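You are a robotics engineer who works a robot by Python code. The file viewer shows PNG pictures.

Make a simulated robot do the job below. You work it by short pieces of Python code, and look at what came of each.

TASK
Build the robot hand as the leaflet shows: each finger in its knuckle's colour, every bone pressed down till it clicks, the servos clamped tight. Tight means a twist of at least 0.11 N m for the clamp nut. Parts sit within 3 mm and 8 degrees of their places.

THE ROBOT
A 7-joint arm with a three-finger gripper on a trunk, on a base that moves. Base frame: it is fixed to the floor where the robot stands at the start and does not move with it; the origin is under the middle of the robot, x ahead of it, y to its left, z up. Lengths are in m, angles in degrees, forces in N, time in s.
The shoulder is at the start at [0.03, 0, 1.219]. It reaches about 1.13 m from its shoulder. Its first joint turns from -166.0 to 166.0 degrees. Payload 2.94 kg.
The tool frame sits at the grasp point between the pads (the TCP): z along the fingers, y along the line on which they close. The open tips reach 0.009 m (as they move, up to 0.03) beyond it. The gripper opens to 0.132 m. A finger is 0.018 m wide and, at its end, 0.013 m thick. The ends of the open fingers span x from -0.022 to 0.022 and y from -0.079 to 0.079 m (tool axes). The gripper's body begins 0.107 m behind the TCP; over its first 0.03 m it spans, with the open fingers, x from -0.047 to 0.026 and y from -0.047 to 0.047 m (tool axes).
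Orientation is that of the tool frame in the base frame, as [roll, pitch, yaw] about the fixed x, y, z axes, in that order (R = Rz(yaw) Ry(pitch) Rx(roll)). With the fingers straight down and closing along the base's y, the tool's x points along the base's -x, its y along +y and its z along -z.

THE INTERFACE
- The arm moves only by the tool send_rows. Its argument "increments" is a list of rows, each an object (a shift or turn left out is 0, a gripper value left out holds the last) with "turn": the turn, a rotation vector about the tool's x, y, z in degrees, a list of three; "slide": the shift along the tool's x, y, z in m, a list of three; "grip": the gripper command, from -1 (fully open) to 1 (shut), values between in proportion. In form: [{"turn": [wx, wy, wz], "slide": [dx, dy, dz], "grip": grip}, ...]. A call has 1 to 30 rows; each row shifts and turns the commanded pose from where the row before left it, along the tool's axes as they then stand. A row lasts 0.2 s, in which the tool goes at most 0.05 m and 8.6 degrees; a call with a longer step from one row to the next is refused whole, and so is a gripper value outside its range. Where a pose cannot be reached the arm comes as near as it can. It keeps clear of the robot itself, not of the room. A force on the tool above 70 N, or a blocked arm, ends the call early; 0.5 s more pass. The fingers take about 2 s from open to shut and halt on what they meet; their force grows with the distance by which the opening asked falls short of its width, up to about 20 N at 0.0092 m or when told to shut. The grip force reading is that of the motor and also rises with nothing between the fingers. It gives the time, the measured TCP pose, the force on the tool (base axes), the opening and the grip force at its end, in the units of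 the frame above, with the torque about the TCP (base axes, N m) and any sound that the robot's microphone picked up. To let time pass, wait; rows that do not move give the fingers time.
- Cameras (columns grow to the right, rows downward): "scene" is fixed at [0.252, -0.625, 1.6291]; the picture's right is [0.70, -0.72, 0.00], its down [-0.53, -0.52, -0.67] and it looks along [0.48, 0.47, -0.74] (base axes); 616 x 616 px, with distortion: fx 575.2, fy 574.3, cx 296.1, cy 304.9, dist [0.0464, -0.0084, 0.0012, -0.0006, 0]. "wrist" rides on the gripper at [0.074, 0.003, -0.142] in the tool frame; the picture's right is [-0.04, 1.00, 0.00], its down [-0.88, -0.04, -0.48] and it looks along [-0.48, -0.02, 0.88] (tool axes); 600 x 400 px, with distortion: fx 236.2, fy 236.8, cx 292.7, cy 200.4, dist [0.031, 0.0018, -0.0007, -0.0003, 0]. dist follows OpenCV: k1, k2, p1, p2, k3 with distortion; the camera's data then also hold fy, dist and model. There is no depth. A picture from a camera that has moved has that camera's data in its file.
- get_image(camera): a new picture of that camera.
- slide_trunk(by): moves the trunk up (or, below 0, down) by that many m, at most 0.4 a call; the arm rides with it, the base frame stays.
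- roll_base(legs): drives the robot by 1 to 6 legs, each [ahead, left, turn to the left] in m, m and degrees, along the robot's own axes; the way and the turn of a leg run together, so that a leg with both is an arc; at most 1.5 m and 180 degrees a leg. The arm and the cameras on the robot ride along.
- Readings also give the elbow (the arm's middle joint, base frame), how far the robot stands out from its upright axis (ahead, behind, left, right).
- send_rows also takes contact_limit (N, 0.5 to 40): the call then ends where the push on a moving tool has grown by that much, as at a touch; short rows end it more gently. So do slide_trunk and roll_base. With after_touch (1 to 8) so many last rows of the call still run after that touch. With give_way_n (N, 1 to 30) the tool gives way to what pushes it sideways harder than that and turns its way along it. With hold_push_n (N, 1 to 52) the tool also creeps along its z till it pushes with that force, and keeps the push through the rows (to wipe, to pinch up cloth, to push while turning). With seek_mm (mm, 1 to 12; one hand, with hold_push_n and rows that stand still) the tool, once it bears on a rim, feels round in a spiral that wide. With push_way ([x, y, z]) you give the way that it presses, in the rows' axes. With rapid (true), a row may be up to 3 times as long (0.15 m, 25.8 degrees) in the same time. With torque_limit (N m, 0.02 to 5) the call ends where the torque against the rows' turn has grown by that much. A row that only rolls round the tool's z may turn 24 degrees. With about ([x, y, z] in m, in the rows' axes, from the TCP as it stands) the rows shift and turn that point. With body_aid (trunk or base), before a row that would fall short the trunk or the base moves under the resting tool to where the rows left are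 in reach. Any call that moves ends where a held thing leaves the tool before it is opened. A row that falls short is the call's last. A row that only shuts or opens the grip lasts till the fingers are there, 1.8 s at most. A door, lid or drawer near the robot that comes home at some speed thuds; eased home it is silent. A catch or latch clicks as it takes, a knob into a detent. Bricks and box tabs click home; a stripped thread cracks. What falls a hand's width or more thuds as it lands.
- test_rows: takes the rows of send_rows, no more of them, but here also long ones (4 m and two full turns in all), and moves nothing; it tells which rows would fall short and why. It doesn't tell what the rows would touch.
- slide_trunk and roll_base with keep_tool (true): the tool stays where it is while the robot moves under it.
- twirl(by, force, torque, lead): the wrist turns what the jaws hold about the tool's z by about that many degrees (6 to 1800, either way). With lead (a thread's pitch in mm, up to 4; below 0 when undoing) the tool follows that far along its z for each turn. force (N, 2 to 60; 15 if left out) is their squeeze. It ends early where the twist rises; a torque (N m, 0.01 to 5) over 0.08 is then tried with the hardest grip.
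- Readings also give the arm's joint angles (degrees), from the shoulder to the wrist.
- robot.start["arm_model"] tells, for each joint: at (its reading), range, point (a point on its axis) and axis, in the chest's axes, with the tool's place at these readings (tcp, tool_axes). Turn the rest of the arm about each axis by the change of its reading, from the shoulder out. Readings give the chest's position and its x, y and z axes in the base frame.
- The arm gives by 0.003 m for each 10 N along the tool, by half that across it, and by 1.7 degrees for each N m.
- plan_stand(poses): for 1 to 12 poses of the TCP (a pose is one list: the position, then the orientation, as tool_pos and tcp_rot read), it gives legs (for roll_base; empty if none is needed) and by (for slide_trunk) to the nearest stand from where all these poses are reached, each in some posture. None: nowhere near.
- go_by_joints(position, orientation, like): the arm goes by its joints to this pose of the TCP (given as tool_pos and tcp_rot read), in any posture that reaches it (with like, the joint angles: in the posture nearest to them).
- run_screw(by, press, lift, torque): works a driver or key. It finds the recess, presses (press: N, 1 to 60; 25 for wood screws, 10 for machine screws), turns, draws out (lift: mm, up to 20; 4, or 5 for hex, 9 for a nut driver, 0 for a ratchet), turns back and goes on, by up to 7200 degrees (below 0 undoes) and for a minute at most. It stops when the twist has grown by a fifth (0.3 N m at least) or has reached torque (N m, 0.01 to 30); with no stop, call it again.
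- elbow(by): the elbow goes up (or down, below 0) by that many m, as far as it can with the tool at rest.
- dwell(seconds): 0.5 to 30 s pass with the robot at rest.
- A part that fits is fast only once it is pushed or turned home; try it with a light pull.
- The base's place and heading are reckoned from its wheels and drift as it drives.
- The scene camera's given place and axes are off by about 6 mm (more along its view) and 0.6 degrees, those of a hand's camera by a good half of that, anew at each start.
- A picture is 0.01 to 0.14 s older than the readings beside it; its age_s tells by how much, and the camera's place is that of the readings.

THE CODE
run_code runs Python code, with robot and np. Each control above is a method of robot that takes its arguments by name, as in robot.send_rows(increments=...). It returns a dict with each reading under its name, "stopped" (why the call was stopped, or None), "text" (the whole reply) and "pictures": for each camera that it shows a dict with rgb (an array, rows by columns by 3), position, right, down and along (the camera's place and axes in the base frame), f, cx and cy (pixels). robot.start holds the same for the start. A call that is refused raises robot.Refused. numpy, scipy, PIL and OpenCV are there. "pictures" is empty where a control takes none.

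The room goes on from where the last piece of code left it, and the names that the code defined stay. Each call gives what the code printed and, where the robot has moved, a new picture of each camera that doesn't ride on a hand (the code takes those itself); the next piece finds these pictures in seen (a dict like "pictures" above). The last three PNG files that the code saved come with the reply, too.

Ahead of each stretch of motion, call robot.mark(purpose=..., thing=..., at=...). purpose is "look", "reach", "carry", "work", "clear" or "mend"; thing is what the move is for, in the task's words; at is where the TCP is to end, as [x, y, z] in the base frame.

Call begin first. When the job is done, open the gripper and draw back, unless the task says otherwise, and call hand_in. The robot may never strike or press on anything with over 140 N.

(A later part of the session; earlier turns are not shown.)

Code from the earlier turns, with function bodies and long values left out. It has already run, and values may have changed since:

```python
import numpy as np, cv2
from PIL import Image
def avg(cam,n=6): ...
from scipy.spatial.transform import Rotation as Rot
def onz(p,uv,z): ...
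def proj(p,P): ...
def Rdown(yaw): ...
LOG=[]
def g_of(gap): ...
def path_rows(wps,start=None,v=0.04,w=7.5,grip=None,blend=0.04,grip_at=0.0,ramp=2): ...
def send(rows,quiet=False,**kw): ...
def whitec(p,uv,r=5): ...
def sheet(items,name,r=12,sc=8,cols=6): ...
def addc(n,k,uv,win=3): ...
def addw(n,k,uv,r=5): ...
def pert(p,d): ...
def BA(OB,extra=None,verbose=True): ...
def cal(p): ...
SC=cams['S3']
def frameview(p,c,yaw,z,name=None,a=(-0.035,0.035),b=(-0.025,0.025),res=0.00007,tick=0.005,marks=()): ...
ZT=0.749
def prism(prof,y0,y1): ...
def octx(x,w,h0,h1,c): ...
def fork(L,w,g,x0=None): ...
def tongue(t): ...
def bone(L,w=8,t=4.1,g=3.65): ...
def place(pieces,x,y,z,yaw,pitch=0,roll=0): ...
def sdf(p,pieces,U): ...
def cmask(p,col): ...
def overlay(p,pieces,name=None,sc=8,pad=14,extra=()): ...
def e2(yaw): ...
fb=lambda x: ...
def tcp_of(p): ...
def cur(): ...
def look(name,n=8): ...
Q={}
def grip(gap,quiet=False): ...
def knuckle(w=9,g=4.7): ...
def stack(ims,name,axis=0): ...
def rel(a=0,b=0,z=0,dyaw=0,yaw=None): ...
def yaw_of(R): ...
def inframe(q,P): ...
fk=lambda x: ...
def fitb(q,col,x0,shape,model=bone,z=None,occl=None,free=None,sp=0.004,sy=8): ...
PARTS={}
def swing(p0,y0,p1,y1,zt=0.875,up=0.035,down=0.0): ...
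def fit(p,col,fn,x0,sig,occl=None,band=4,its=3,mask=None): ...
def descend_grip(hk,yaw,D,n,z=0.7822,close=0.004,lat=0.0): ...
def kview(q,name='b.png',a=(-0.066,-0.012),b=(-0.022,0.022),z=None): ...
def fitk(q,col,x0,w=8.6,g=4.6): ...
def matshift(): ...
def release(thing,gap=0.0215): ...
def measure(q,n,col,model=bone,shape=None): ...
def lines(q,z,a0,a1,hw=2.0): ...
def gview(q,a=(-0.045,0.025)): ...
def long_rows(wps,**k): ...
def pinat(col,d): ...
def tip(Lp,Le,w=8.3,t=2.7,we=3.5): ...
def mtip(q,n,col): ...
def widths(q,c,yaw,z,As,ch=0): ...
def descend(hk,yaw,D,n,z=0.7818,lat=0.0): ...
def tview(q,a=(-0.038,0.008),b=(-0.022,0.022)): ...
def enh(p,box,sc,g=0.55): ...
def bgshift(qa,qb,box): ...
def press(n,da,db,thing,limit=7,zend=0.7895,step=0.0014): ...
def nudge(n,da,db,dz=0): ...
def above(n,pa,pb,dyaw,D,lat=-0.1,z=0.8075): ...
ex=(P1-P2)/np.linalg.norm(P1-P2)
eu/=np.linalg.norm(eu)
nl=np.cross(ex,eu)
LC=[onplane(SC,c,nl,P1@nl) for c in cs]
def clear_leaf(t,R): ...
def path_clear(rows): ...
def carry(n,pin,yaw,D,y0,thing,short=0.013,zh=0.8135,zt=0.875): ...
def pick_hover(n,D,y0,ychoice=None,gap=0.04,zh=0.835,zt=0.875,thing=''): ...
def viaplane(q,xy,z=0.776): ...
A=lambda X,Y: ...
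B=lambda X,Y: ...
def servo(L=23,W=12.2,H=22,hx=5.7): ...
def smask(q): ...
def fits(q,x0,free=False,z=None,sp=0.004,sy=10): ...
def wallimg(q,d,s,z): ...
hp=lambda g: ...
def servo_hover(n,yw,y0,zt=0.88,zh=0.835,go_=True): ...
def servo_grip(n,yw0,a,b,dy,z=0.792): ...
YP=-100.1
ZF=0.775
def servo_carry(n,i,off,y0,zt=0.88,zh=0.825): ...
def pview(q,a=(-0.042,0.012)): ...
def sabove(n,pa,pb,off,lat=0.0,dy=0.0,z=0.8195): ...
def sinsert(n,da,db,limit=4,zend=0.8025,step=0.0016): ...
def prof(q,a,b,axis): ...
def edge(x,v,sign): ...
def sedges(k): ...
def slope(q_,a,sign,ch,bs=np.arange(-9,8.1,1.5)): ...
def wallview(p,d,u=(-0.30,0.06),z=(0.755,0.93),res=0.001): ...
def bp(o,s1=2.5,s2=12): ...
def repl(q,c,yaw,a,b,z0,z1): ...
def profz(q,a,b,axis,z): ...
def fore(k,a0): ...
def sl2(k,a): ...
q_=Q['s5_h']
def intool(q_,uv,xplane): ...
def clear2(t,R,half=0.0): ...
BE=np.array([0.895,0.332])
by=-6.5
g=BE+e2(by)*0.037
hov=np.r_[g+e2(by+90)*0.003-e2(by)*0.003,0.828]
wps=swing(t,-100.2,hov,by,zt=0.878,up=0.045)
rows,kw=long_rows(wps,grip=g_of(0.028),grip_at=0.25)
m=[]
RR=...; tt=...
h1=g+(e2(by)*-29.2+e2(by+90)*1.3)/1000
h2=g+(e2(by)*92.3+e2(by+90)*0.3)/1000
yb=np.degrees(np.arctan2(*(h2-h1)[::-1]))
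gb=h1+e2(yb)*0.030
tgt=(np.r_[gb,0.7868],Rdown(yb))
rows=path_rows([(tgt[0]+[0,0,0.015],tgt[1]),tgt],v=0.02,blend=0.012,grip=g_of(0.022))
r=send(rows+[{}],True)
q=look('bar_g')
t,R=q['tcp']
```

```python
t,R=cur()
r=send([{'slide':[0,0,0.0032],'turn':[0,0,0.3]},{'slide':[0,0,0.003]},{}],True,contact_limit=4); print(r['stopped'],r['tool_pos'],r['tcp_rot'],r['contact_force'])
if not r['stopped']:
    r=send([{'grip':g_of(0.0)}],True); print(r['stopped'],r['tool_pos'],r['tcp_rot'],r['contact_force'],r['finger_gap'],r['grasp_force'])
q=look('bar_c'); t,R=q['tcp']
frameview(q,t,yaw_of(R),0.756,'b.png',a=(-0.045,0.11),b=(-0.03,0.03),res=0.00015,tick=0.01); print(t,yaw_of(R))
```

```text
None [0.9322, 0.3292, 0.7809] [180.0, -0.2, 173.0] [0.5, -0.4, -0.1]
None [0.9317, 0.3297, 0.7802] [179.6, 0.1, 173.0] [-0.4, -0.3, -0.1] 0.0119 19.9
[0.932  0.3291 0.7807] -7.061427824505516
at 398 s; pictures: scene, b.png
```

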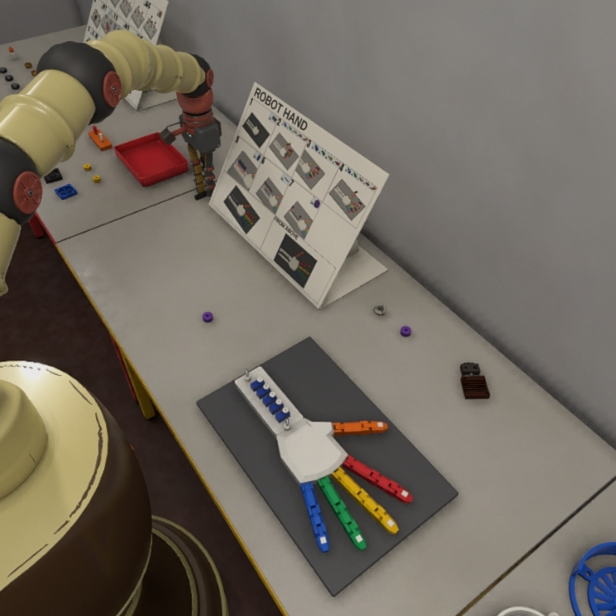

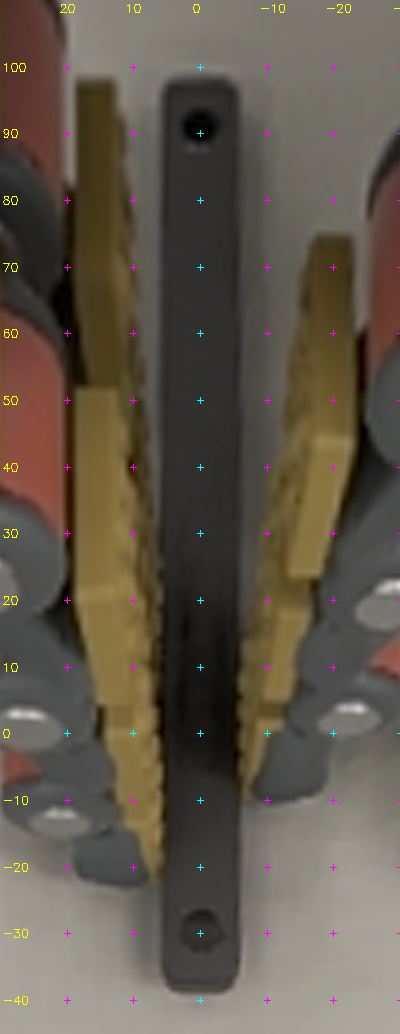

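```python
S1=np.array([0.6135,-0.159]); t,R=cur()
gp=S1+e2(YP)*0.0295; hov=np.r_[gp+e2(YP+90)*0.012,0.847]
wps=[(t+[-0.004,0.001,0.03],Rdown(-7)),(np.r_[t[:2]-e2(-7)*0.07,0.86],Rdown(-7)),(np.array([0.78,0.28,0.885]),Rdown(-14)),(np.array([0.70,0.06,0.89]),Rdown(-58)),(np.r_[hov[:2]+[0.012,0.05],0.885],Rdown(-97)),(hov+[0,0,0.012],Rdown(YP)),(hov,Rdown(YP))]
rows,kw=long_rows(wps)
def clear_pts(t,R,pts):
    P=t+R.apply(pts); d=P-LC[3]; a=d@ex;b=d@eu;n=d@nl; W=(LC[2]-LC[3])@ex;H=(LC[0]-LC[3])@eu
    return np.sqrt((a-np.clip(a,0,W))**2+(b-np.clip(b,0,H))**2+np.maximum(n,0)**2).min()
tt,RR=cur(); m=[]
for r_ in rows:
    tt=tt+RR.apply(r_['slide']); RR=RR*Rot.from_rotvec(r_['turn'],degrees=True); m.append((clear2(tt,RR)[0],clear_pts(tt,RR,[[-0.099,y,0.031] for y in(-0.006,0.006)]),tt[2]))
print(np.round(np.array(m).T,3),len(rows),kw); assert np.array(m)[:,:2].min()>0.009
robot.mark(purpose='carry',thing='clamp bar',at=[float(gp[0]),float(gp[1]),0.826])
r=send(rows+[{}]*2,True,**kw); print(r['stopped'],r['tool_pos'],r['tcp_rot'],r['joint angles'],r['finger_gap'],'err',np.round((cur()[0]-hov)*1000,1))
q=look('bar_k'); t,R=q['tcp']; print(t,yaw_of(R)); Image.fromarray(q['rgb']).resize((1200,800),Image.BICUBIC).save('a.png')
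frameview(q,t,yaw_of(R),0.805,'b.png',a=(-0.06,0.12),b=(-0.045,0.03),res=0.00015,tick=0.01);
```

```text
[[0.013 0.019 0.054 0.092 0.116 0.135 0.14  0.146 0.152 0.158 0.166 0.172 0.179 0.187 0.199 0.201 0.204 0.202]
 [0.043 0.043 0.041 0.022 0.049 0.072 0.082 0.093 0.107 0.122 0.137 0.153 0.171 0.201 0.237 0.27  0.287 0.287]
 [0.793 0.821 0.849 0.867 0.879 0.885 0.886 0.887 0.888 0.889 0.89  0.889 0.888 0.887 0.886 0.875 0.857 0.847]] 18 {}
None [0.6207, -0.19, 0.8482] [180.0, 0.2, 79.9] [16.1, 0.0, 41.7, 111.4, 0.0, 26.7, 83.9] 0.0119 err [0.6 0.1 1.2]
[ 0.6203 -0.1896  0.8487] -100.0966231646675
at 402 s; pictures: scene, a.png, b.png
```

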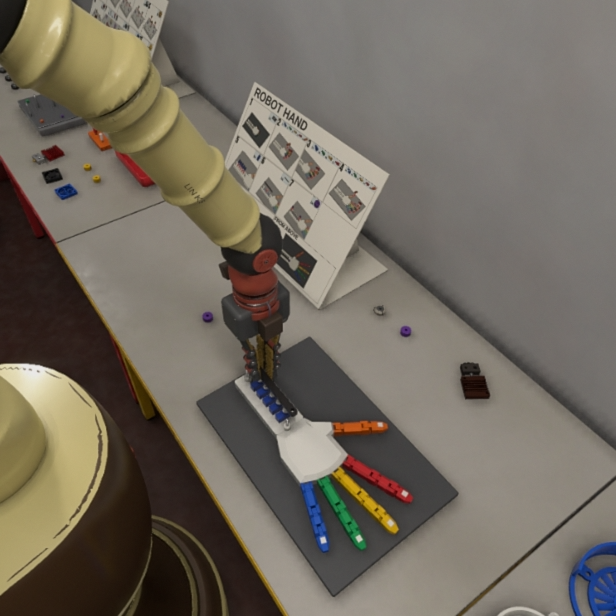

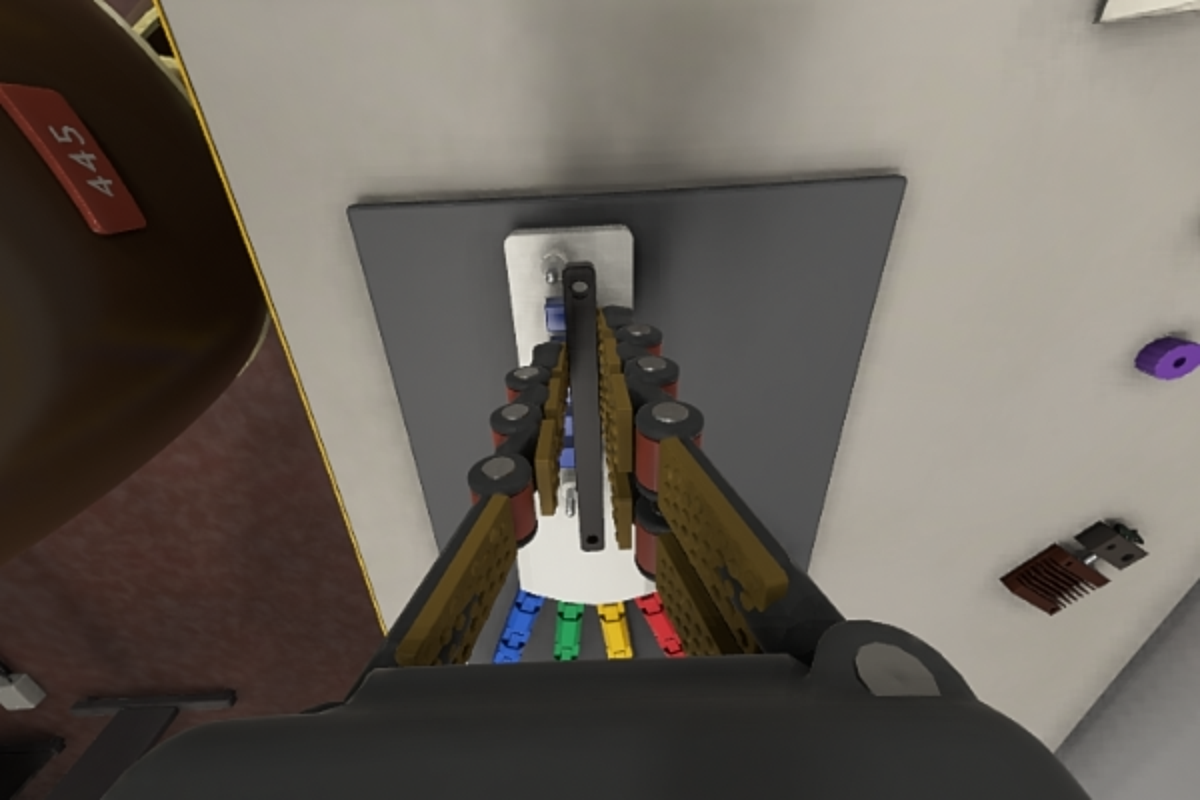

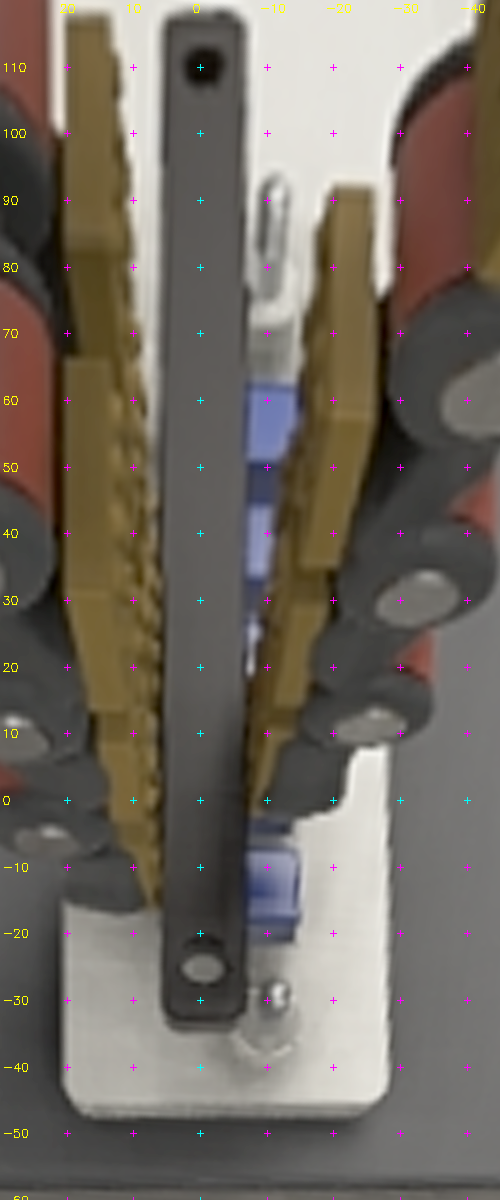

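```python
q=look('bar_k',20); t,R=q['tcp']; y=yaw_of(R); print(t,y,R.as_euler('xyz',degrees=True),q['position'])
def fv(q,z,a,b,res=0.00005,gam=None):
    t,R=q['tcp']; return frameview(q,t,yaw_of(R),z,None,a=a,b=b,res=res)
zb=t[2]-0.0247
top=np.hstack([fv(q,0.805,(0.072,0.100),(-0.02,0.0)),fv(q,zb,(0.076,0.104),(-0.01,0.01))])
bot=np.hstack([fv(q,0.805,(-0.044,-0.020),(-0.02,0.0)),fv(q,zb,(-0.044,-0.020),(-0.01,0.01))])
Image.fromarray(np.vstack([top,bot])).save('b.png')
```

```text
[ 0.6203 -0.1896  0.8487] -100.0966231646675 [179.9926   0.1306  79.9034] [ 0.6364 -0.1159  0.9905]
Traceback (most recent call last):
  File "code161", line 5, in <module>
    top=np.hstack([fv(q,0.805,(0.072,0.100),(-0.02,0.0)),fv(q,zb,(0.076,0.104),(-0.01,0.01))])
ValueError: all the input array dimensions except for the concatenation axis must match exactly, but along dimension 0, the array at index 0 has size 561 and the array at index 1 has size 560
at 402 s; pictures: none, as the robot has not moved
```

```python
def hs(l):
    h=min(x.shape[0] for x in l); return np.hstack([x[:h] for x in l])
def vs(l):
    w=min(x.shape[1] for x in l); return np.vstack([x[:,:w] for x in l])
top=hs([fv(q,0.805,(0.072,0.100),(-0.02,0.0)),fv(q,zb,(0.076,0.104),(-0.01,0.01))])
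bot=hs([fv(q,0.805,(-0.044,-0.020),(-0.02,0.0)),fv(q,zb,(-0.044,-0.020),(-0.01,0.01))])
Image.fromarray(vs([top,bot])).save('b.png')
```

```text
at 402 s; pictures: b.png
```

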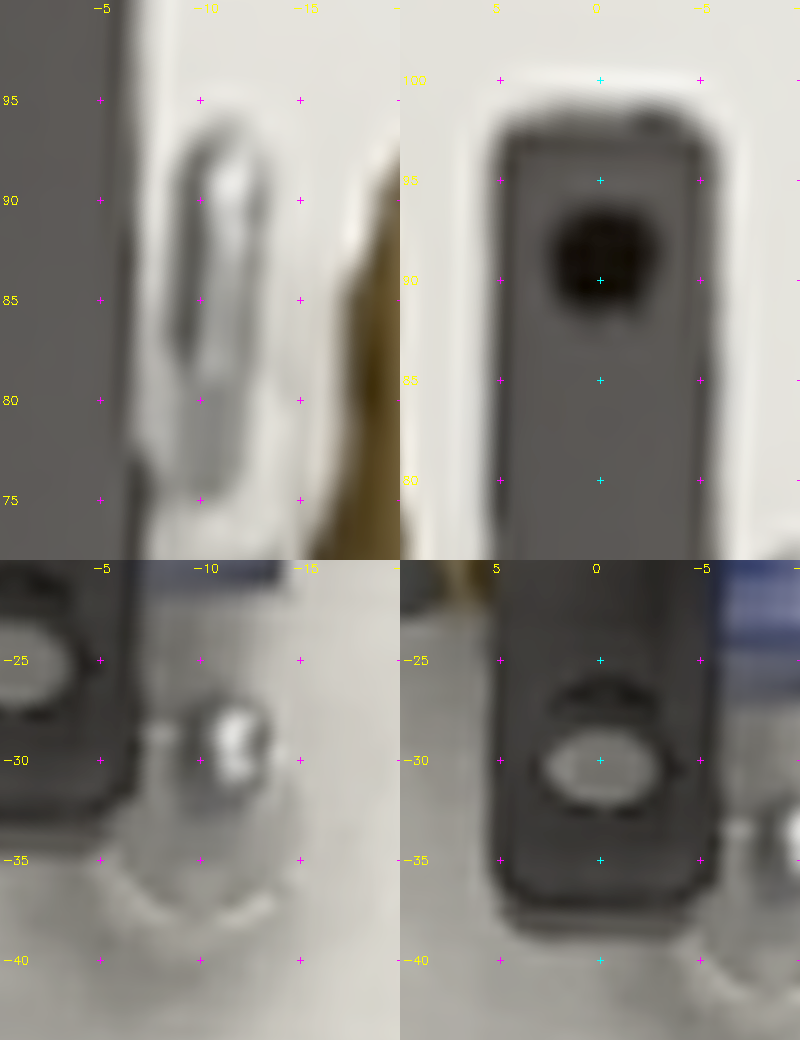

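```python
t,R=cur(); y=yaw_of(R)
s1=t[:2]+(e2(y)*-29.15+e2(y+90)*-11.3)/1000; s2=t[:2]+(e2(y)*91.3+e2(y+90)*-11.15)/1000; ys=np.degrees(np.arctan2(*(s2-s1)[::-1])); print(s1,s2,ys)
tg=s1+e2(ys)*0.0293+e2(ys+90)*0.0002
tgt=(np.r_[tg,0.8405],Rdown(ys))
r=send(path_rows([tgt],v=0.01)+[{},{}],True); print(r['stopped'],r['tool_pos'],r['tcp_rot'],r['contact_force'])
q=look('bar_a',16); t,R=q['tcp']; print(t,yaw_of(R),'err',np.round((t-tgt[0])*1000,1))
def barview(q):
    t,R=q['tcp']; zb=t[2]-0.0247
    Image.fromarray(hs([fv(q,0.805,(-0.05,-0.015),(-0.012,0.012)),fv(q,0.7865,(0.04,0.11),(-0.02,0.02),0.0001),fv(q,ZF,(-0.05,0.02),(-0.032,0.04),0.0001)])).save('b.png')
barview(q)
```

```text
[ 0.6143 -0.1589] [ 0.5933 -0.2775] -100.02527104773839
None [0.6095, -0.187, 0.8395] [180.0, 0.2, 79.9] [-1.0, -0.5, 0.0]
[ 0.6095 -0.1882  0.8394] -100.09832880283727 err [ 0.1 -0.5 -1.1]
at 404 s; pictures: scene, b.png
```

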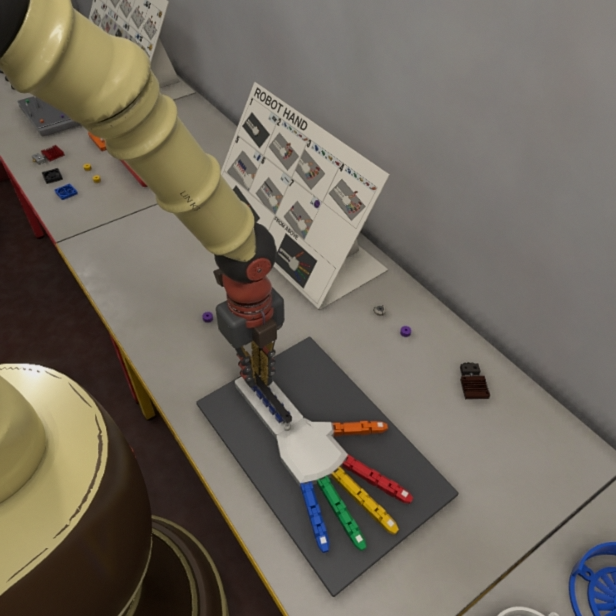

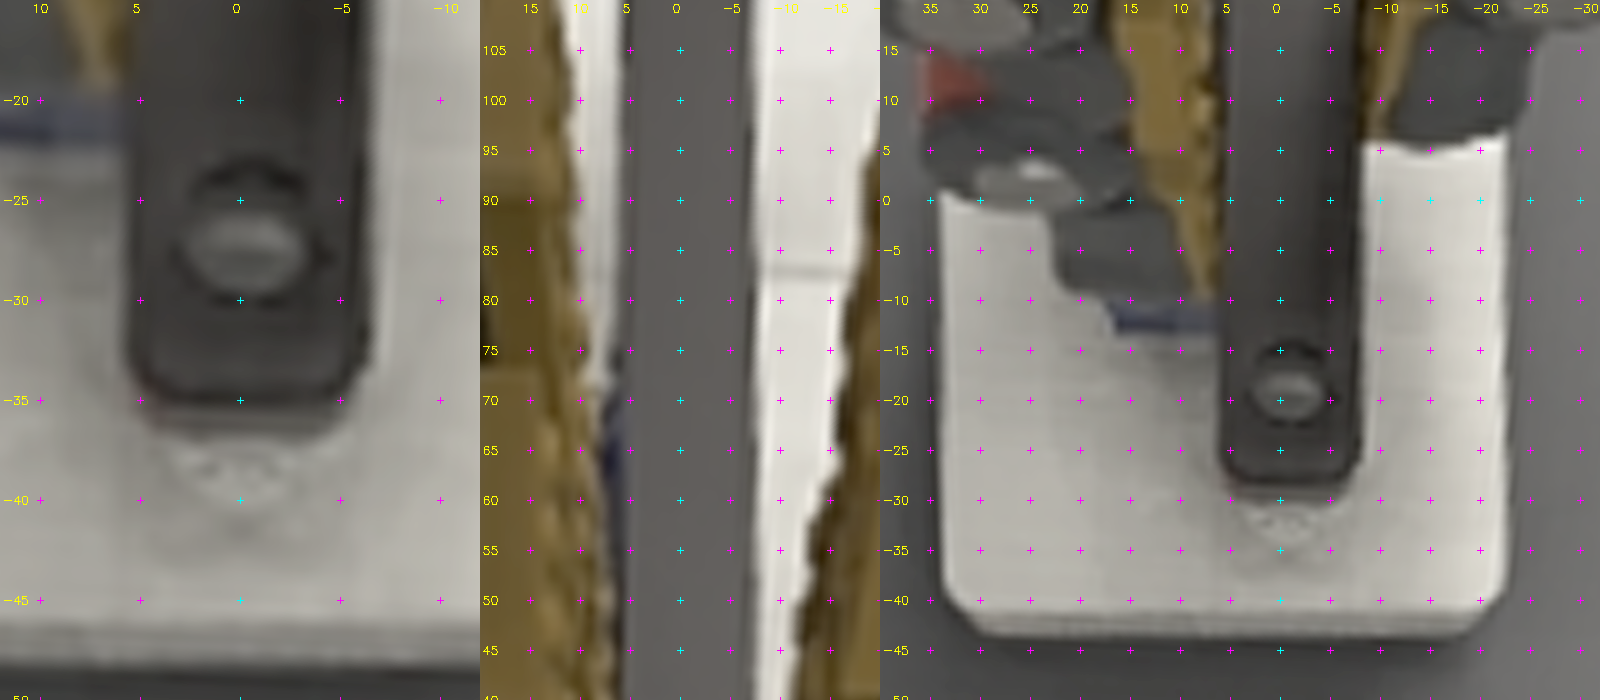

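```python
def fore2(k,a0,bm):
    q_=Q[k]; a0/=1000; bm/=1000
    x,o=profz(q_,(a0-0.0016,a0+0.0025),(bm-0.02,bm+0.02),0,ZF); et=edge(x,o.mean(1),1)
    x,o=profz(q_,(a0+0.005,a0+0.025),(bm+0.024,bm+0.033),1,ZF); l=edge(x,o.mean(1),-1)
    x,o=profz(q_,(a0+0.005,a0+0.025),(bm-0.033,bm-0.024),1,ZF); r_=edge(x,o.mean(1),1)
    print(k,'end top',et,'sides',l,r_,'mid',round((l+r_)/2,2),'yaw',round(yaw_of(q_['tcp'][1]),2)); return et,(l+r_)/2
fore2('bar_k',-40.8,-4.7); fore2('bar_a',-41.3,5.7)
def colb(k,col,a,b,z=0.772):
    q_=Q[k]; x,o=profz(q_,a,b,1,z); 
    v={'g':o[:,1]-(o[:,0]+o[:,2])/2,'y':(o[:,0]+o[:,1])/2-o[:,2]}[col]; w=np.clip(v-0.4*v.max(),0,None); return round((x*w).sum()/w.sum()*1000,2)
for k in ['bar_k','bar_a']:
    print(k,colb(k,'g',(0.20,0.21),(-0.04,0.02)),colb(k,'y',(0.20,0.21),(-0.005,0.035)))
Image.fromarray(hs([fv(Q[k],0.772,(0.15,0.25),(-0.05,0.05),0.0002) for k in ['bar_k','bar_a']])).save('b.png')
```

```text
bar_k end top -40.7 sides 23.3 -33.1 mid -4.9 yaw -100.1
bar_a end top -41.15 sides 33.85 -22.45 mid 5.7 yaw -100.1
bar_k -16.77 10.61
bar_a -7.43 20.61
at 404 s; pictures: b.png
```

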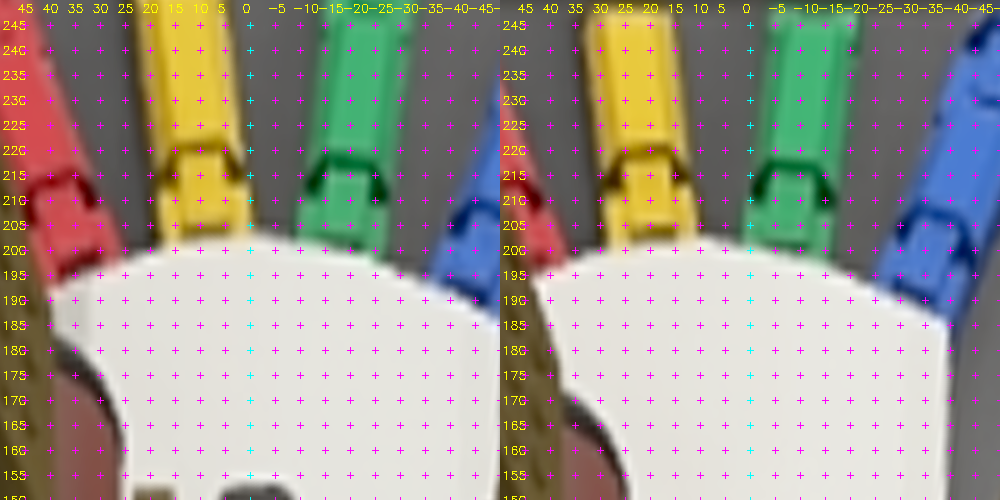

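```python
t,R=cur(); zend=0.8245; k=int(np.ceil((t[2]-zend)/0.0016)); st=(t[2]-0.0003-zend)/k
rows=[{'slide':[0.0002,-0.0004,0],'turn':[0,0,0.15]},{'slide':[0,0,0.0003]}]+[{'slide':[0,0,st]}]*k+[{}]
r=send(rows,True,contact_limit=3); print(r['stopped'],r['tool_pos'],r['tcp_rot'],r['contact_force'],r['torque'],r['finger_gap'])
q=look('bar_p',16); t,R=q['tcp']; print(t,yaw_of(R)); zb=t[2]-0.0247
Image.fromarray(hs([fv(q,zb,(-0.045,-0.01),(-0.012,0.012)),fv(q,zb,(0.075,0.11),(-0.012,0.012))])).save('b.png'); fore2('bar_p',-41,6)
```

```text
None [0.6084, -0.1876, 0.8254] [180.0, 0.2, 79.9] [-0.3, -0.7, -0.1] [-0.01, 0.07, 0.02] 0.0119
[ 0.6088 -0.1884  0.8254] -100.07652208505459
bar_p end top -40.5 sides 34.1 -22.3 mid 5.9 yaw -100.08
at 407 s; pictures: scene, b.png
```

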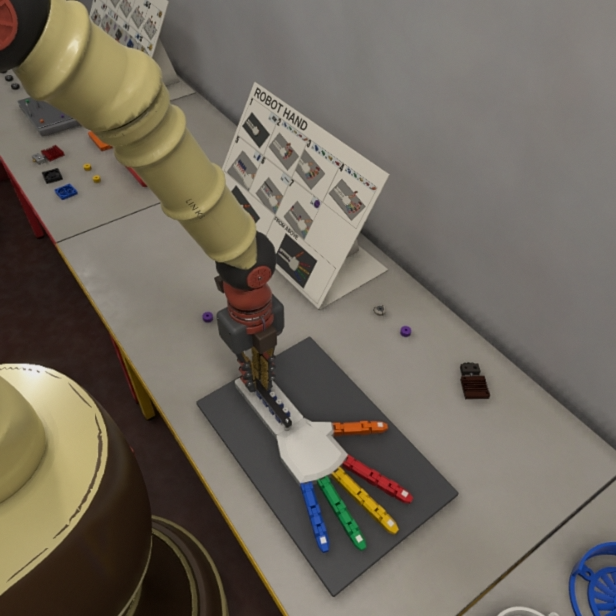

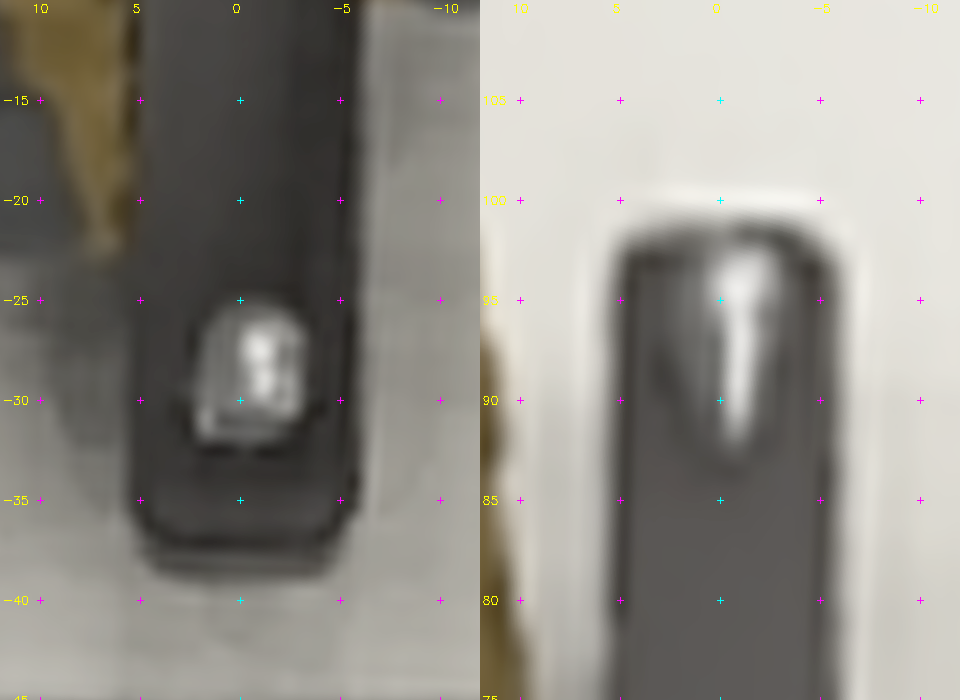

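```python
release('clamp bar',0.019)
q=look('bar_r',16); t,R=q['tcp']; print(t,yaw_of(R)); print([l for l in LOG[-1].split('\n') if 'heard' in l])
Image.fromarray(hs([fv(q,0.7935,(-0.045,-0.01),(-0.012,0.012)),fv(q,0.7935,(0.075,0.11),(-0.012,0.012)),fv(q,0.7935,(-0.045,0.11),(-0.03,0.03),0.00022)])).save('b.png'); fore2('bar_r',-41,6)
for k,c,r0 in [('s5_h',(0.91,-0.285),0),('s5_h',(0.665,0.015),0)]:
    pass
```

```text
released 0.019 [-0.1, 1.0, 0.0] [0.6076, -0.1872, 0.824]
[ 0.6083 -0.1877  0.8248] -100.51836672757075
[]
bar_r end top -40.95 sides 34.05 -22.0 mid 6.02 yaw -100.52
at 407 s; pictures: scene, b.png
```

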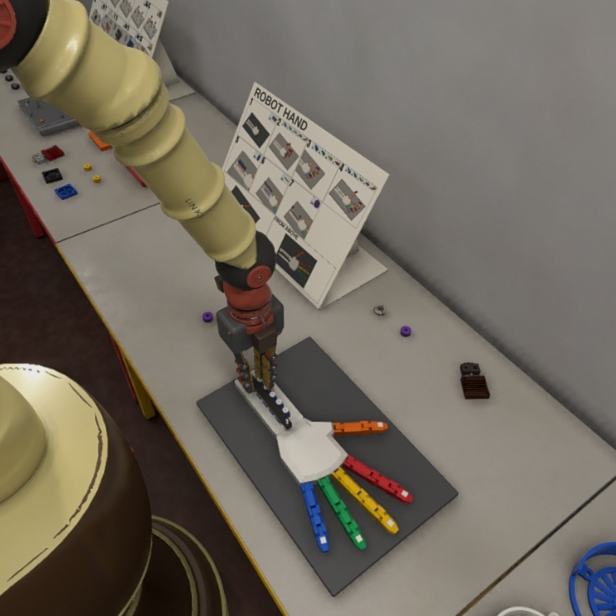

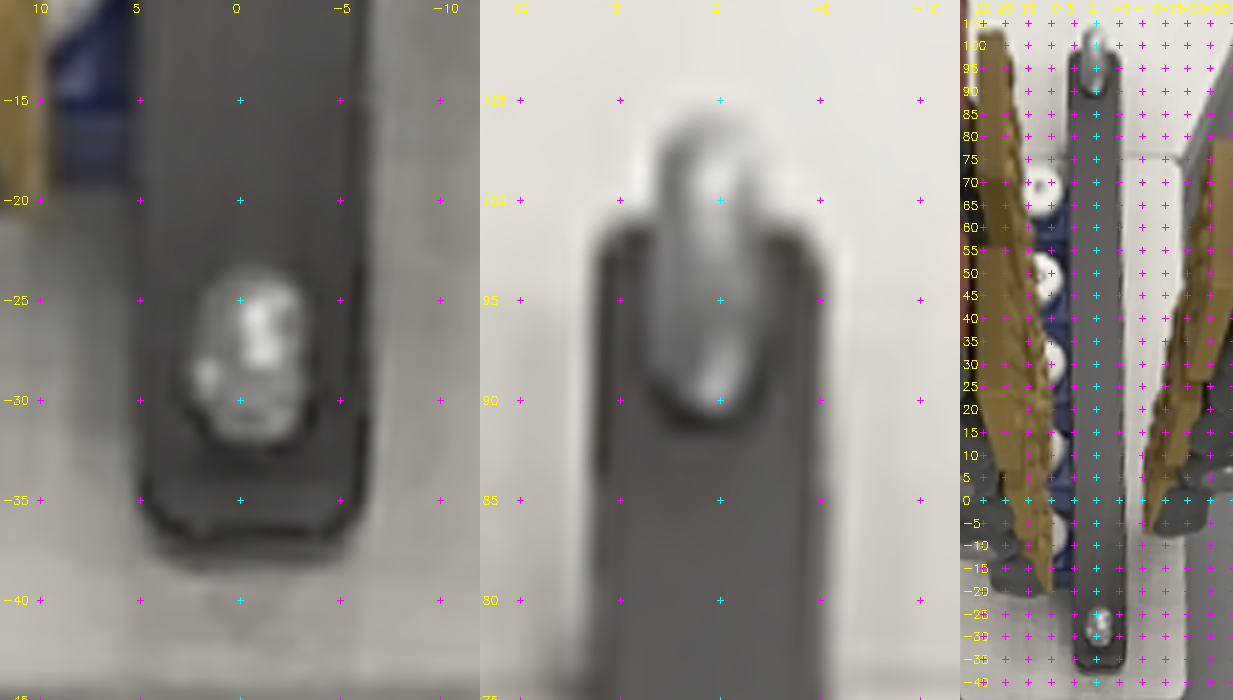

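```python
s=avg('scene',8); S=dict(SC); S['rgb']=s['rgb']
def blob(p,c,z,rad=0.02):
    m=cmask(p,'purple'); uv=proj(p,np.r_[c,z]); uv2=proj(p,np.r_[c[0]+rad,c[1],z]); uv3=proj(p,np.r_[c[0],c[1]+rad,z]); rr=max(np.linalg.norm(uv2-uv),np.linalg.norm(uv3-uv))
    V,U=np.mgrid[:m.shape[0],:m.shape[1]]; w=m*((U-uv[0])**2+(V-uv[1])**2<rr**2); return np.array([(w*U).sum(),(w*V).sum()])/w.sum()
for c in [(0.665,0.015),(0.91,-0.285)]:
    for nme,p in [('scene',S),('s5_h',Q['s5_h']),('s5_c',Q['s5_c'])]:
        try: print(c,nme,onz(p,blob(p,c,ZT+0.006),ZT+0.006))
        except Exception as e: print(e)
Image.fromarray(hs([frameview(Q['s5_h'],(0.91,-0.285),84,0.76,None,a=(-0.02,0.02),b=(-0.02,0.02),res=0.00007),frameview(Q['s5_c'],(0.91,-0.285),84,0.76,None,a=(-0.02,0.02),b=(-0.02,0.02),res=0.00007)])).save('b.png')
```

```text
(0.665, 0.015) scene [0.6696 0.0185 0.755 ]
(0.665, 0.015) s5_h [0.6687 0.019  0.755 ]
(0.665, 0.015) s5_c [0.6744 0.0168 0.755 ]
(0.91, -0.285) scene [ 0.9124 -0.2858  0.755 ]
(0.91, -0.285) s5_h [ 0.912  -0.2848  0.755 ]
(0.91, -0.285) s5_c [ 0.9114 -0.2847  0.755 ]
at 407 s; pictures: b.png
```

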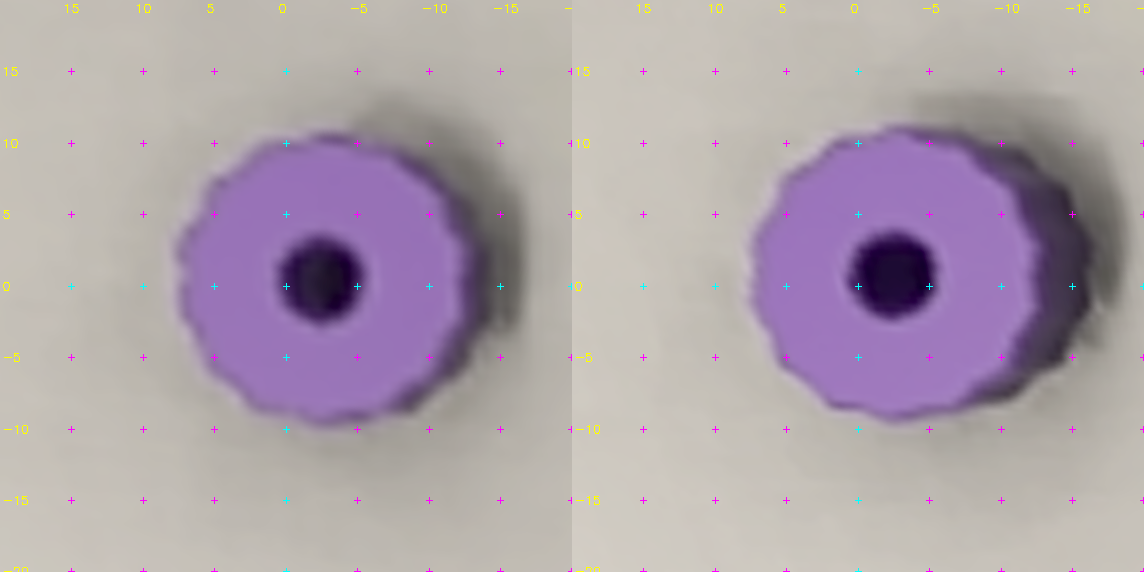

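```python
PARTS['n1']=np.array([0.6692,0.0187,15.]); PARTS['n2']=np.array([0.9125,-0.2846,15.])
q=pick_hover('n1',0.0,-100.4,gap=0.034,zh=0.82,zt=0.872,thing='clamp nut')
frameview(q,PARTS['n1'][:2],15,0.7595,'b.png',a=(-0.02,0.02),b=(-0.022,0.022),res=0.00005);
```

```text
leaflet clearance (np.float64(0.1589), 16)
None [0.6685, 0.0182, 0.8209] [-179.7, 0.1, -164.9] [-12.3, 7.3, 41.7, 104.4, -0.5, 26.5, -2.3] rows 17 {} err [-0.7 -0.5  0.9]
at 412 s; pictures: scene, b.png
```

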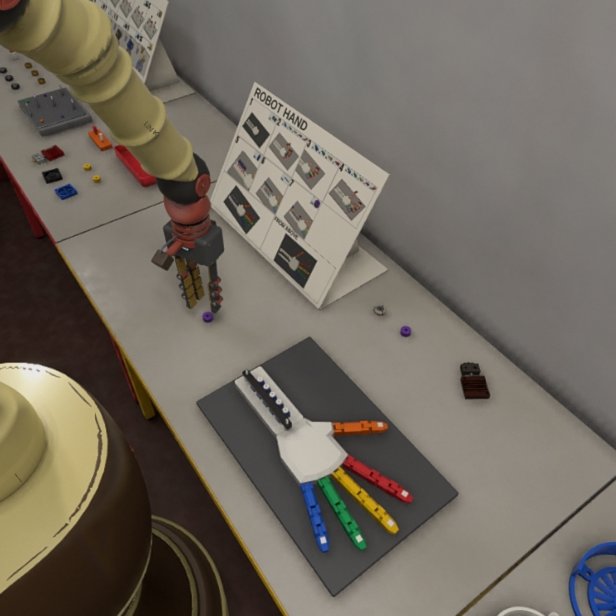

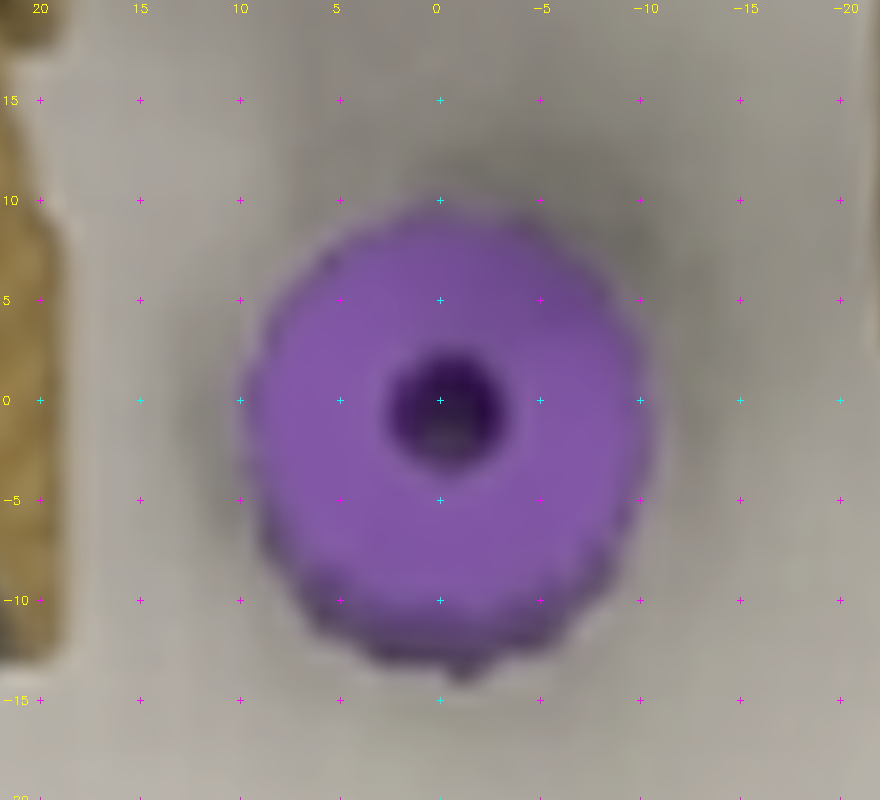

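```python
c=PARTS['n1'][:2]+(e2(15)*-0.45+e2(105)*-0.4)/1000
q=descend_grip(c,15,0.0,'n1',z=0.7812,close=0.008,lat=-0.0003); t,R=q['tcp']; print(t)
frameview(q,t,yaw_of(R),0.759,'b.png',a=(-0.02,0.02),b=(-0.022,0.022),res=0.00005);
```

```text
{'stopped': None, 'clock': 414.0, 'tool_pos': [0.67, 0.0193, 0.7817], 'tcp_rot': [179.7, 0.0, -164.9], 'contact_force': [0.7, 1.1, 0.8], 'torque': [0.01, 0.02, 0.0], 'finger_gap': 0.0198, 'grasp_force': 19.1, 'joint angles': [-12.0, 11.2, 43.8, 102.3, 1.1, 22.4, -4.0]}
  | mean force: [0.05, 0.07, 0.13] | joints allow a turn about the tool's z of: [170.0, -170.0]
[0.  0.8 0.6]
[0.669  0.0187 0.7818]
at 414 s; pictures: scene, b.png
```

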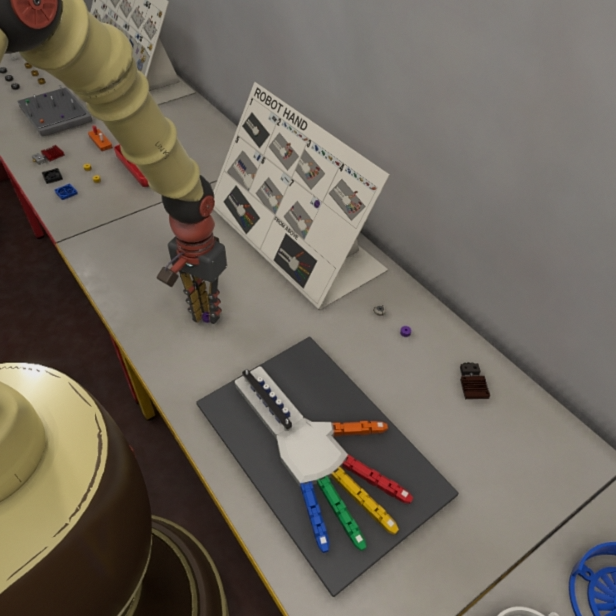

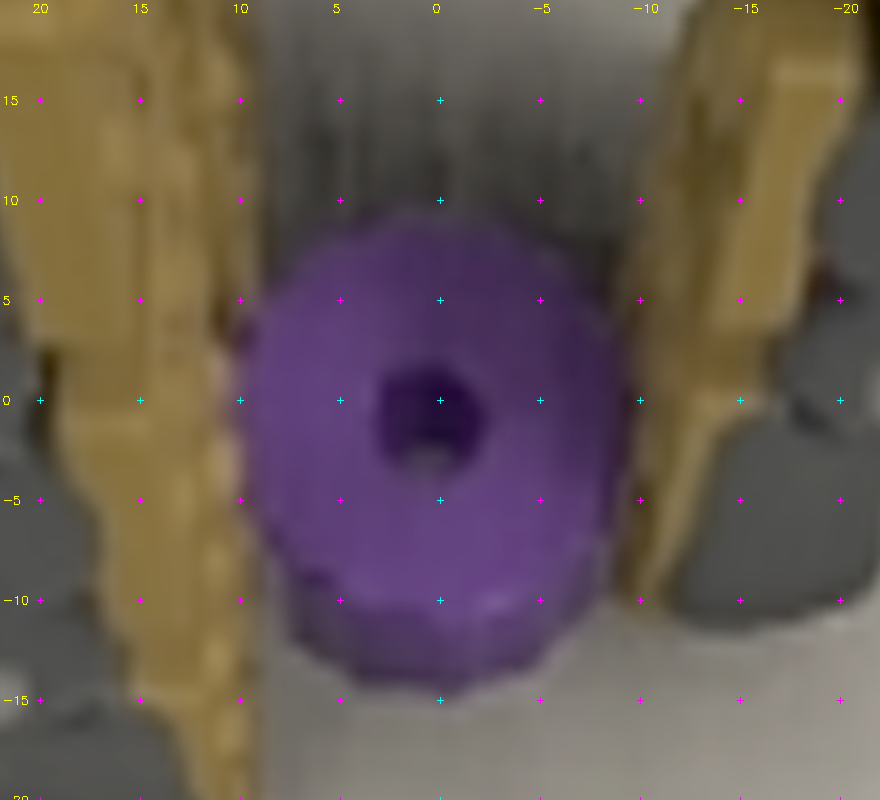

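```python
YN=145.
hov=np.r_[s1+e2(YN)*0.012,0.852]; t,R=cur()
wps=swing(t,15,hov,YN,zt=0.868,up=0.045)
rows,kw=long_rows(wps); pc=path_clear(rows); print(pc,len(rows),kw); assert pc[0]>0.012
robot.mark(purpose='carry',thing='clamp nut',at=[float(s1[0]),float(s1[1]),0.837])
r=send(rows+[{}]*2,True,**kw); print(r['stopped'],r['tool_pos'],r['tcp_rot'],r['joint angles'],r['finger_gap'],'err',np.round((cur()[0]-hov)*1000,1))
q=look('n1_k',16); t,R=q['tcp']; print(t,yaw_of(R),R.as_euler('xyz',degrees=True))
def nutview(q):
    t,R=q['tcp']
    Image.fromarray(hs([fv(q,0.7935,(-0.035,0.012),(-0.02,0.02),0.00006),fv(q,t[2]-0.0228,(-0.035,0.012),(-0.02,0.02),0.00006)])).save('b.png')
nutview(q)
```

```text
(np.float64(0.1552), 0) 19 {}
None [0.6042, -0.1509, 0.8514] [-179.9, 0.2, -34.7] [11.5, -2.9, 42.2, 114.7, 0.4, 26.0, -157.2] 0.0198 err [-0.2  1.1 -0.6]
[ 0.6044 -0.1524  0.8514] 145.25499085003847 [-179.9531    0.1894  -34.745 ]
at 419 s; pictures: scene, b.png
```

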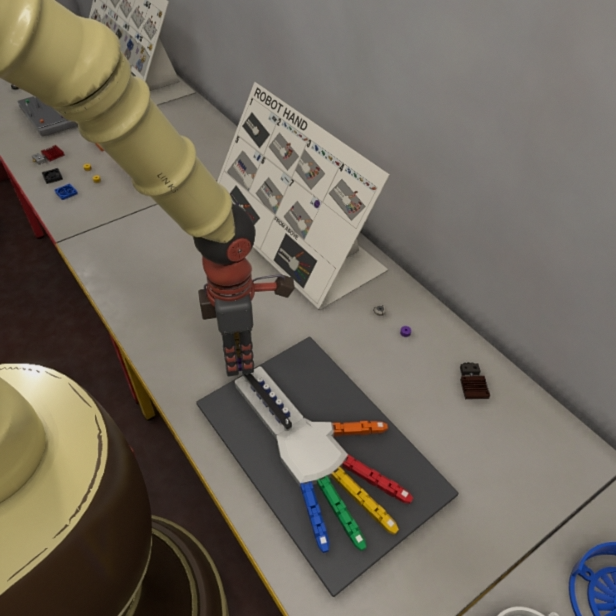

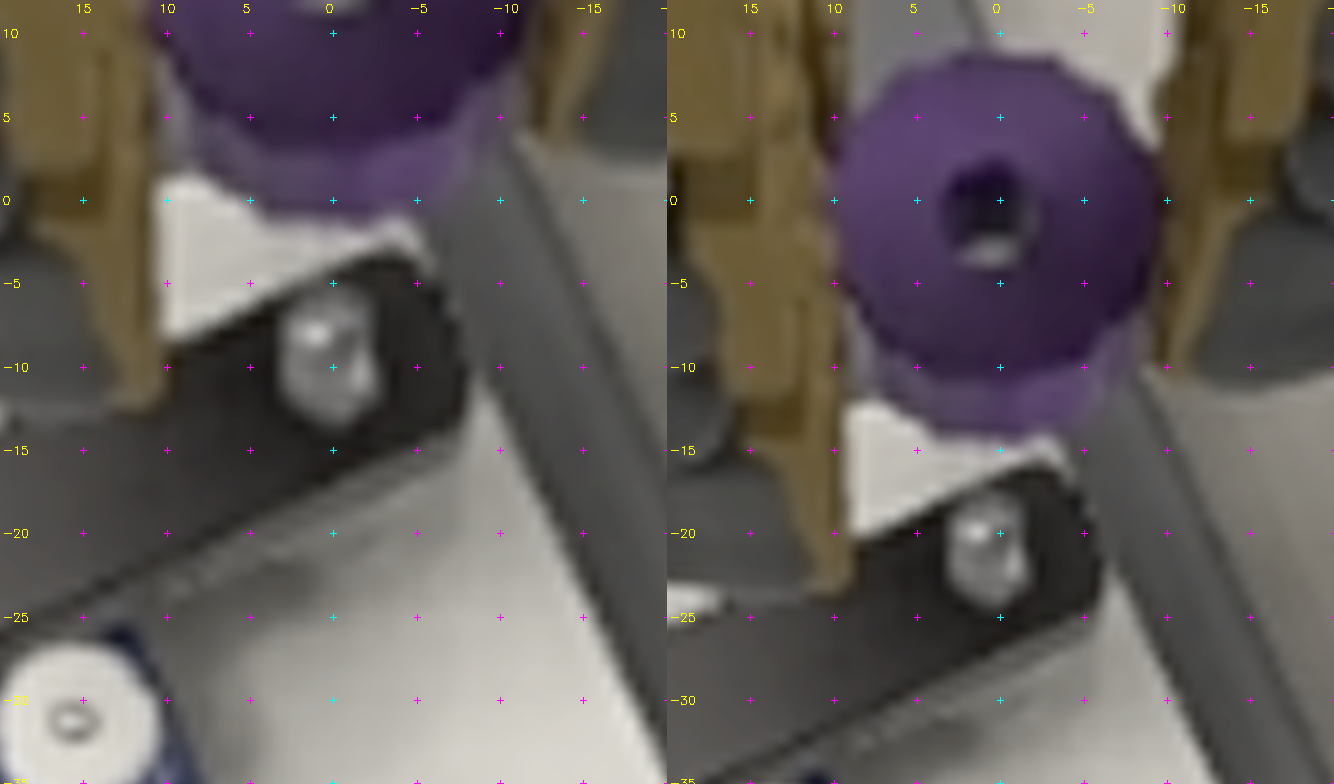

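```python
t,R=cur(); y=yaw_of(R)
tg=t[:2]+(e2(y)*-10.25+e2(y+90)*-0.2)/1000; tgt=(np.r_[tg,0.8408],Rdown(YN))
r=send(path_rows([tgt],v=0.01)+[{},{}],True); print(r['stopped'],r['tool_pos'],r['tcp_rot'],r['contact_force'])
q=look('n1_a',16); t,R=q['tcp']; print(t,yaw_of(R),'err',np.round((t-tgt[0])*1000,1))
def raw(q,z,a,b,res=0.0001):
    t,R=q['tcp']; y=yaw_of(R); A,B=np.meshgrid(np.arange(a[1],a[0],-res),np.arange(b[1],b[0],-res),indexing='ij'); e=e2(y);l=e2(y+90)
    P=np.stack([t[0]+A*e[0]+B*l[0],t[1]+A*e[1]+B*l[1],np.full_like(A,z)],-1); uv=proj(q,P).astype(np.float32)
    return cv2.remap(q['rgb'].astype(np.float32),uv[...,0],uv[...,1],cv2.INTER_CUBIC)
def reg(q0,q1,z,a,b,guess,m=0.003):
    """patch (a,b) of q0 is found in q1; gives its shift in mm"""
    T=raw(q0,z,a,b); I=raw(q1,z,(a[0]+guess[0]/1000-m,a[1]+guess[0]/1000+m),(b[0]+guess[1]/1000-m,b[1]+guess[1]/1000+m))
    f=lambda x: np.log(x+20)-cv2.GaussianBlur(np.log(x+20),(0,0),25)
    c=cv2.matchTemplate(f(np.clip(I,0,255)),f(np.clip(T,0,255)),cv2.TM_CCOEFF_NORMED); i,j=np.unravel_index(c.argmax(),c.shape)
    return np.round([guess[0]+m*1000-i*0.1,guess[1]+m*1000-j*0.1],2),round(float(c.max()),3)
print('horn',reg(Q['n1_k'],q,0.7935,(-0.039,-0.028),(0.009,0.023),(10.25,0.2)))
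print('corner',reg(Q['n1_k'],q,ZF,(-0.058,-0.028),(-0.03,-0.005),(10.25,0.2)))
nutview(q)
```

```text
None [0.6135, -0.1585, 0.8411] [180.0, -0.4, -35.2] [-0.5, 0.3, 0.0]
[ 0.6142 -0.1585  0.8411] 144.77785057151556 err [ 1.3 -0.5  0.3]
horn (array([10.75, -0.1 ]), 0.904)
corner (array([11.05, -0.2 ]), 0.96)
at 420 s; pictures: scene, b.png
```

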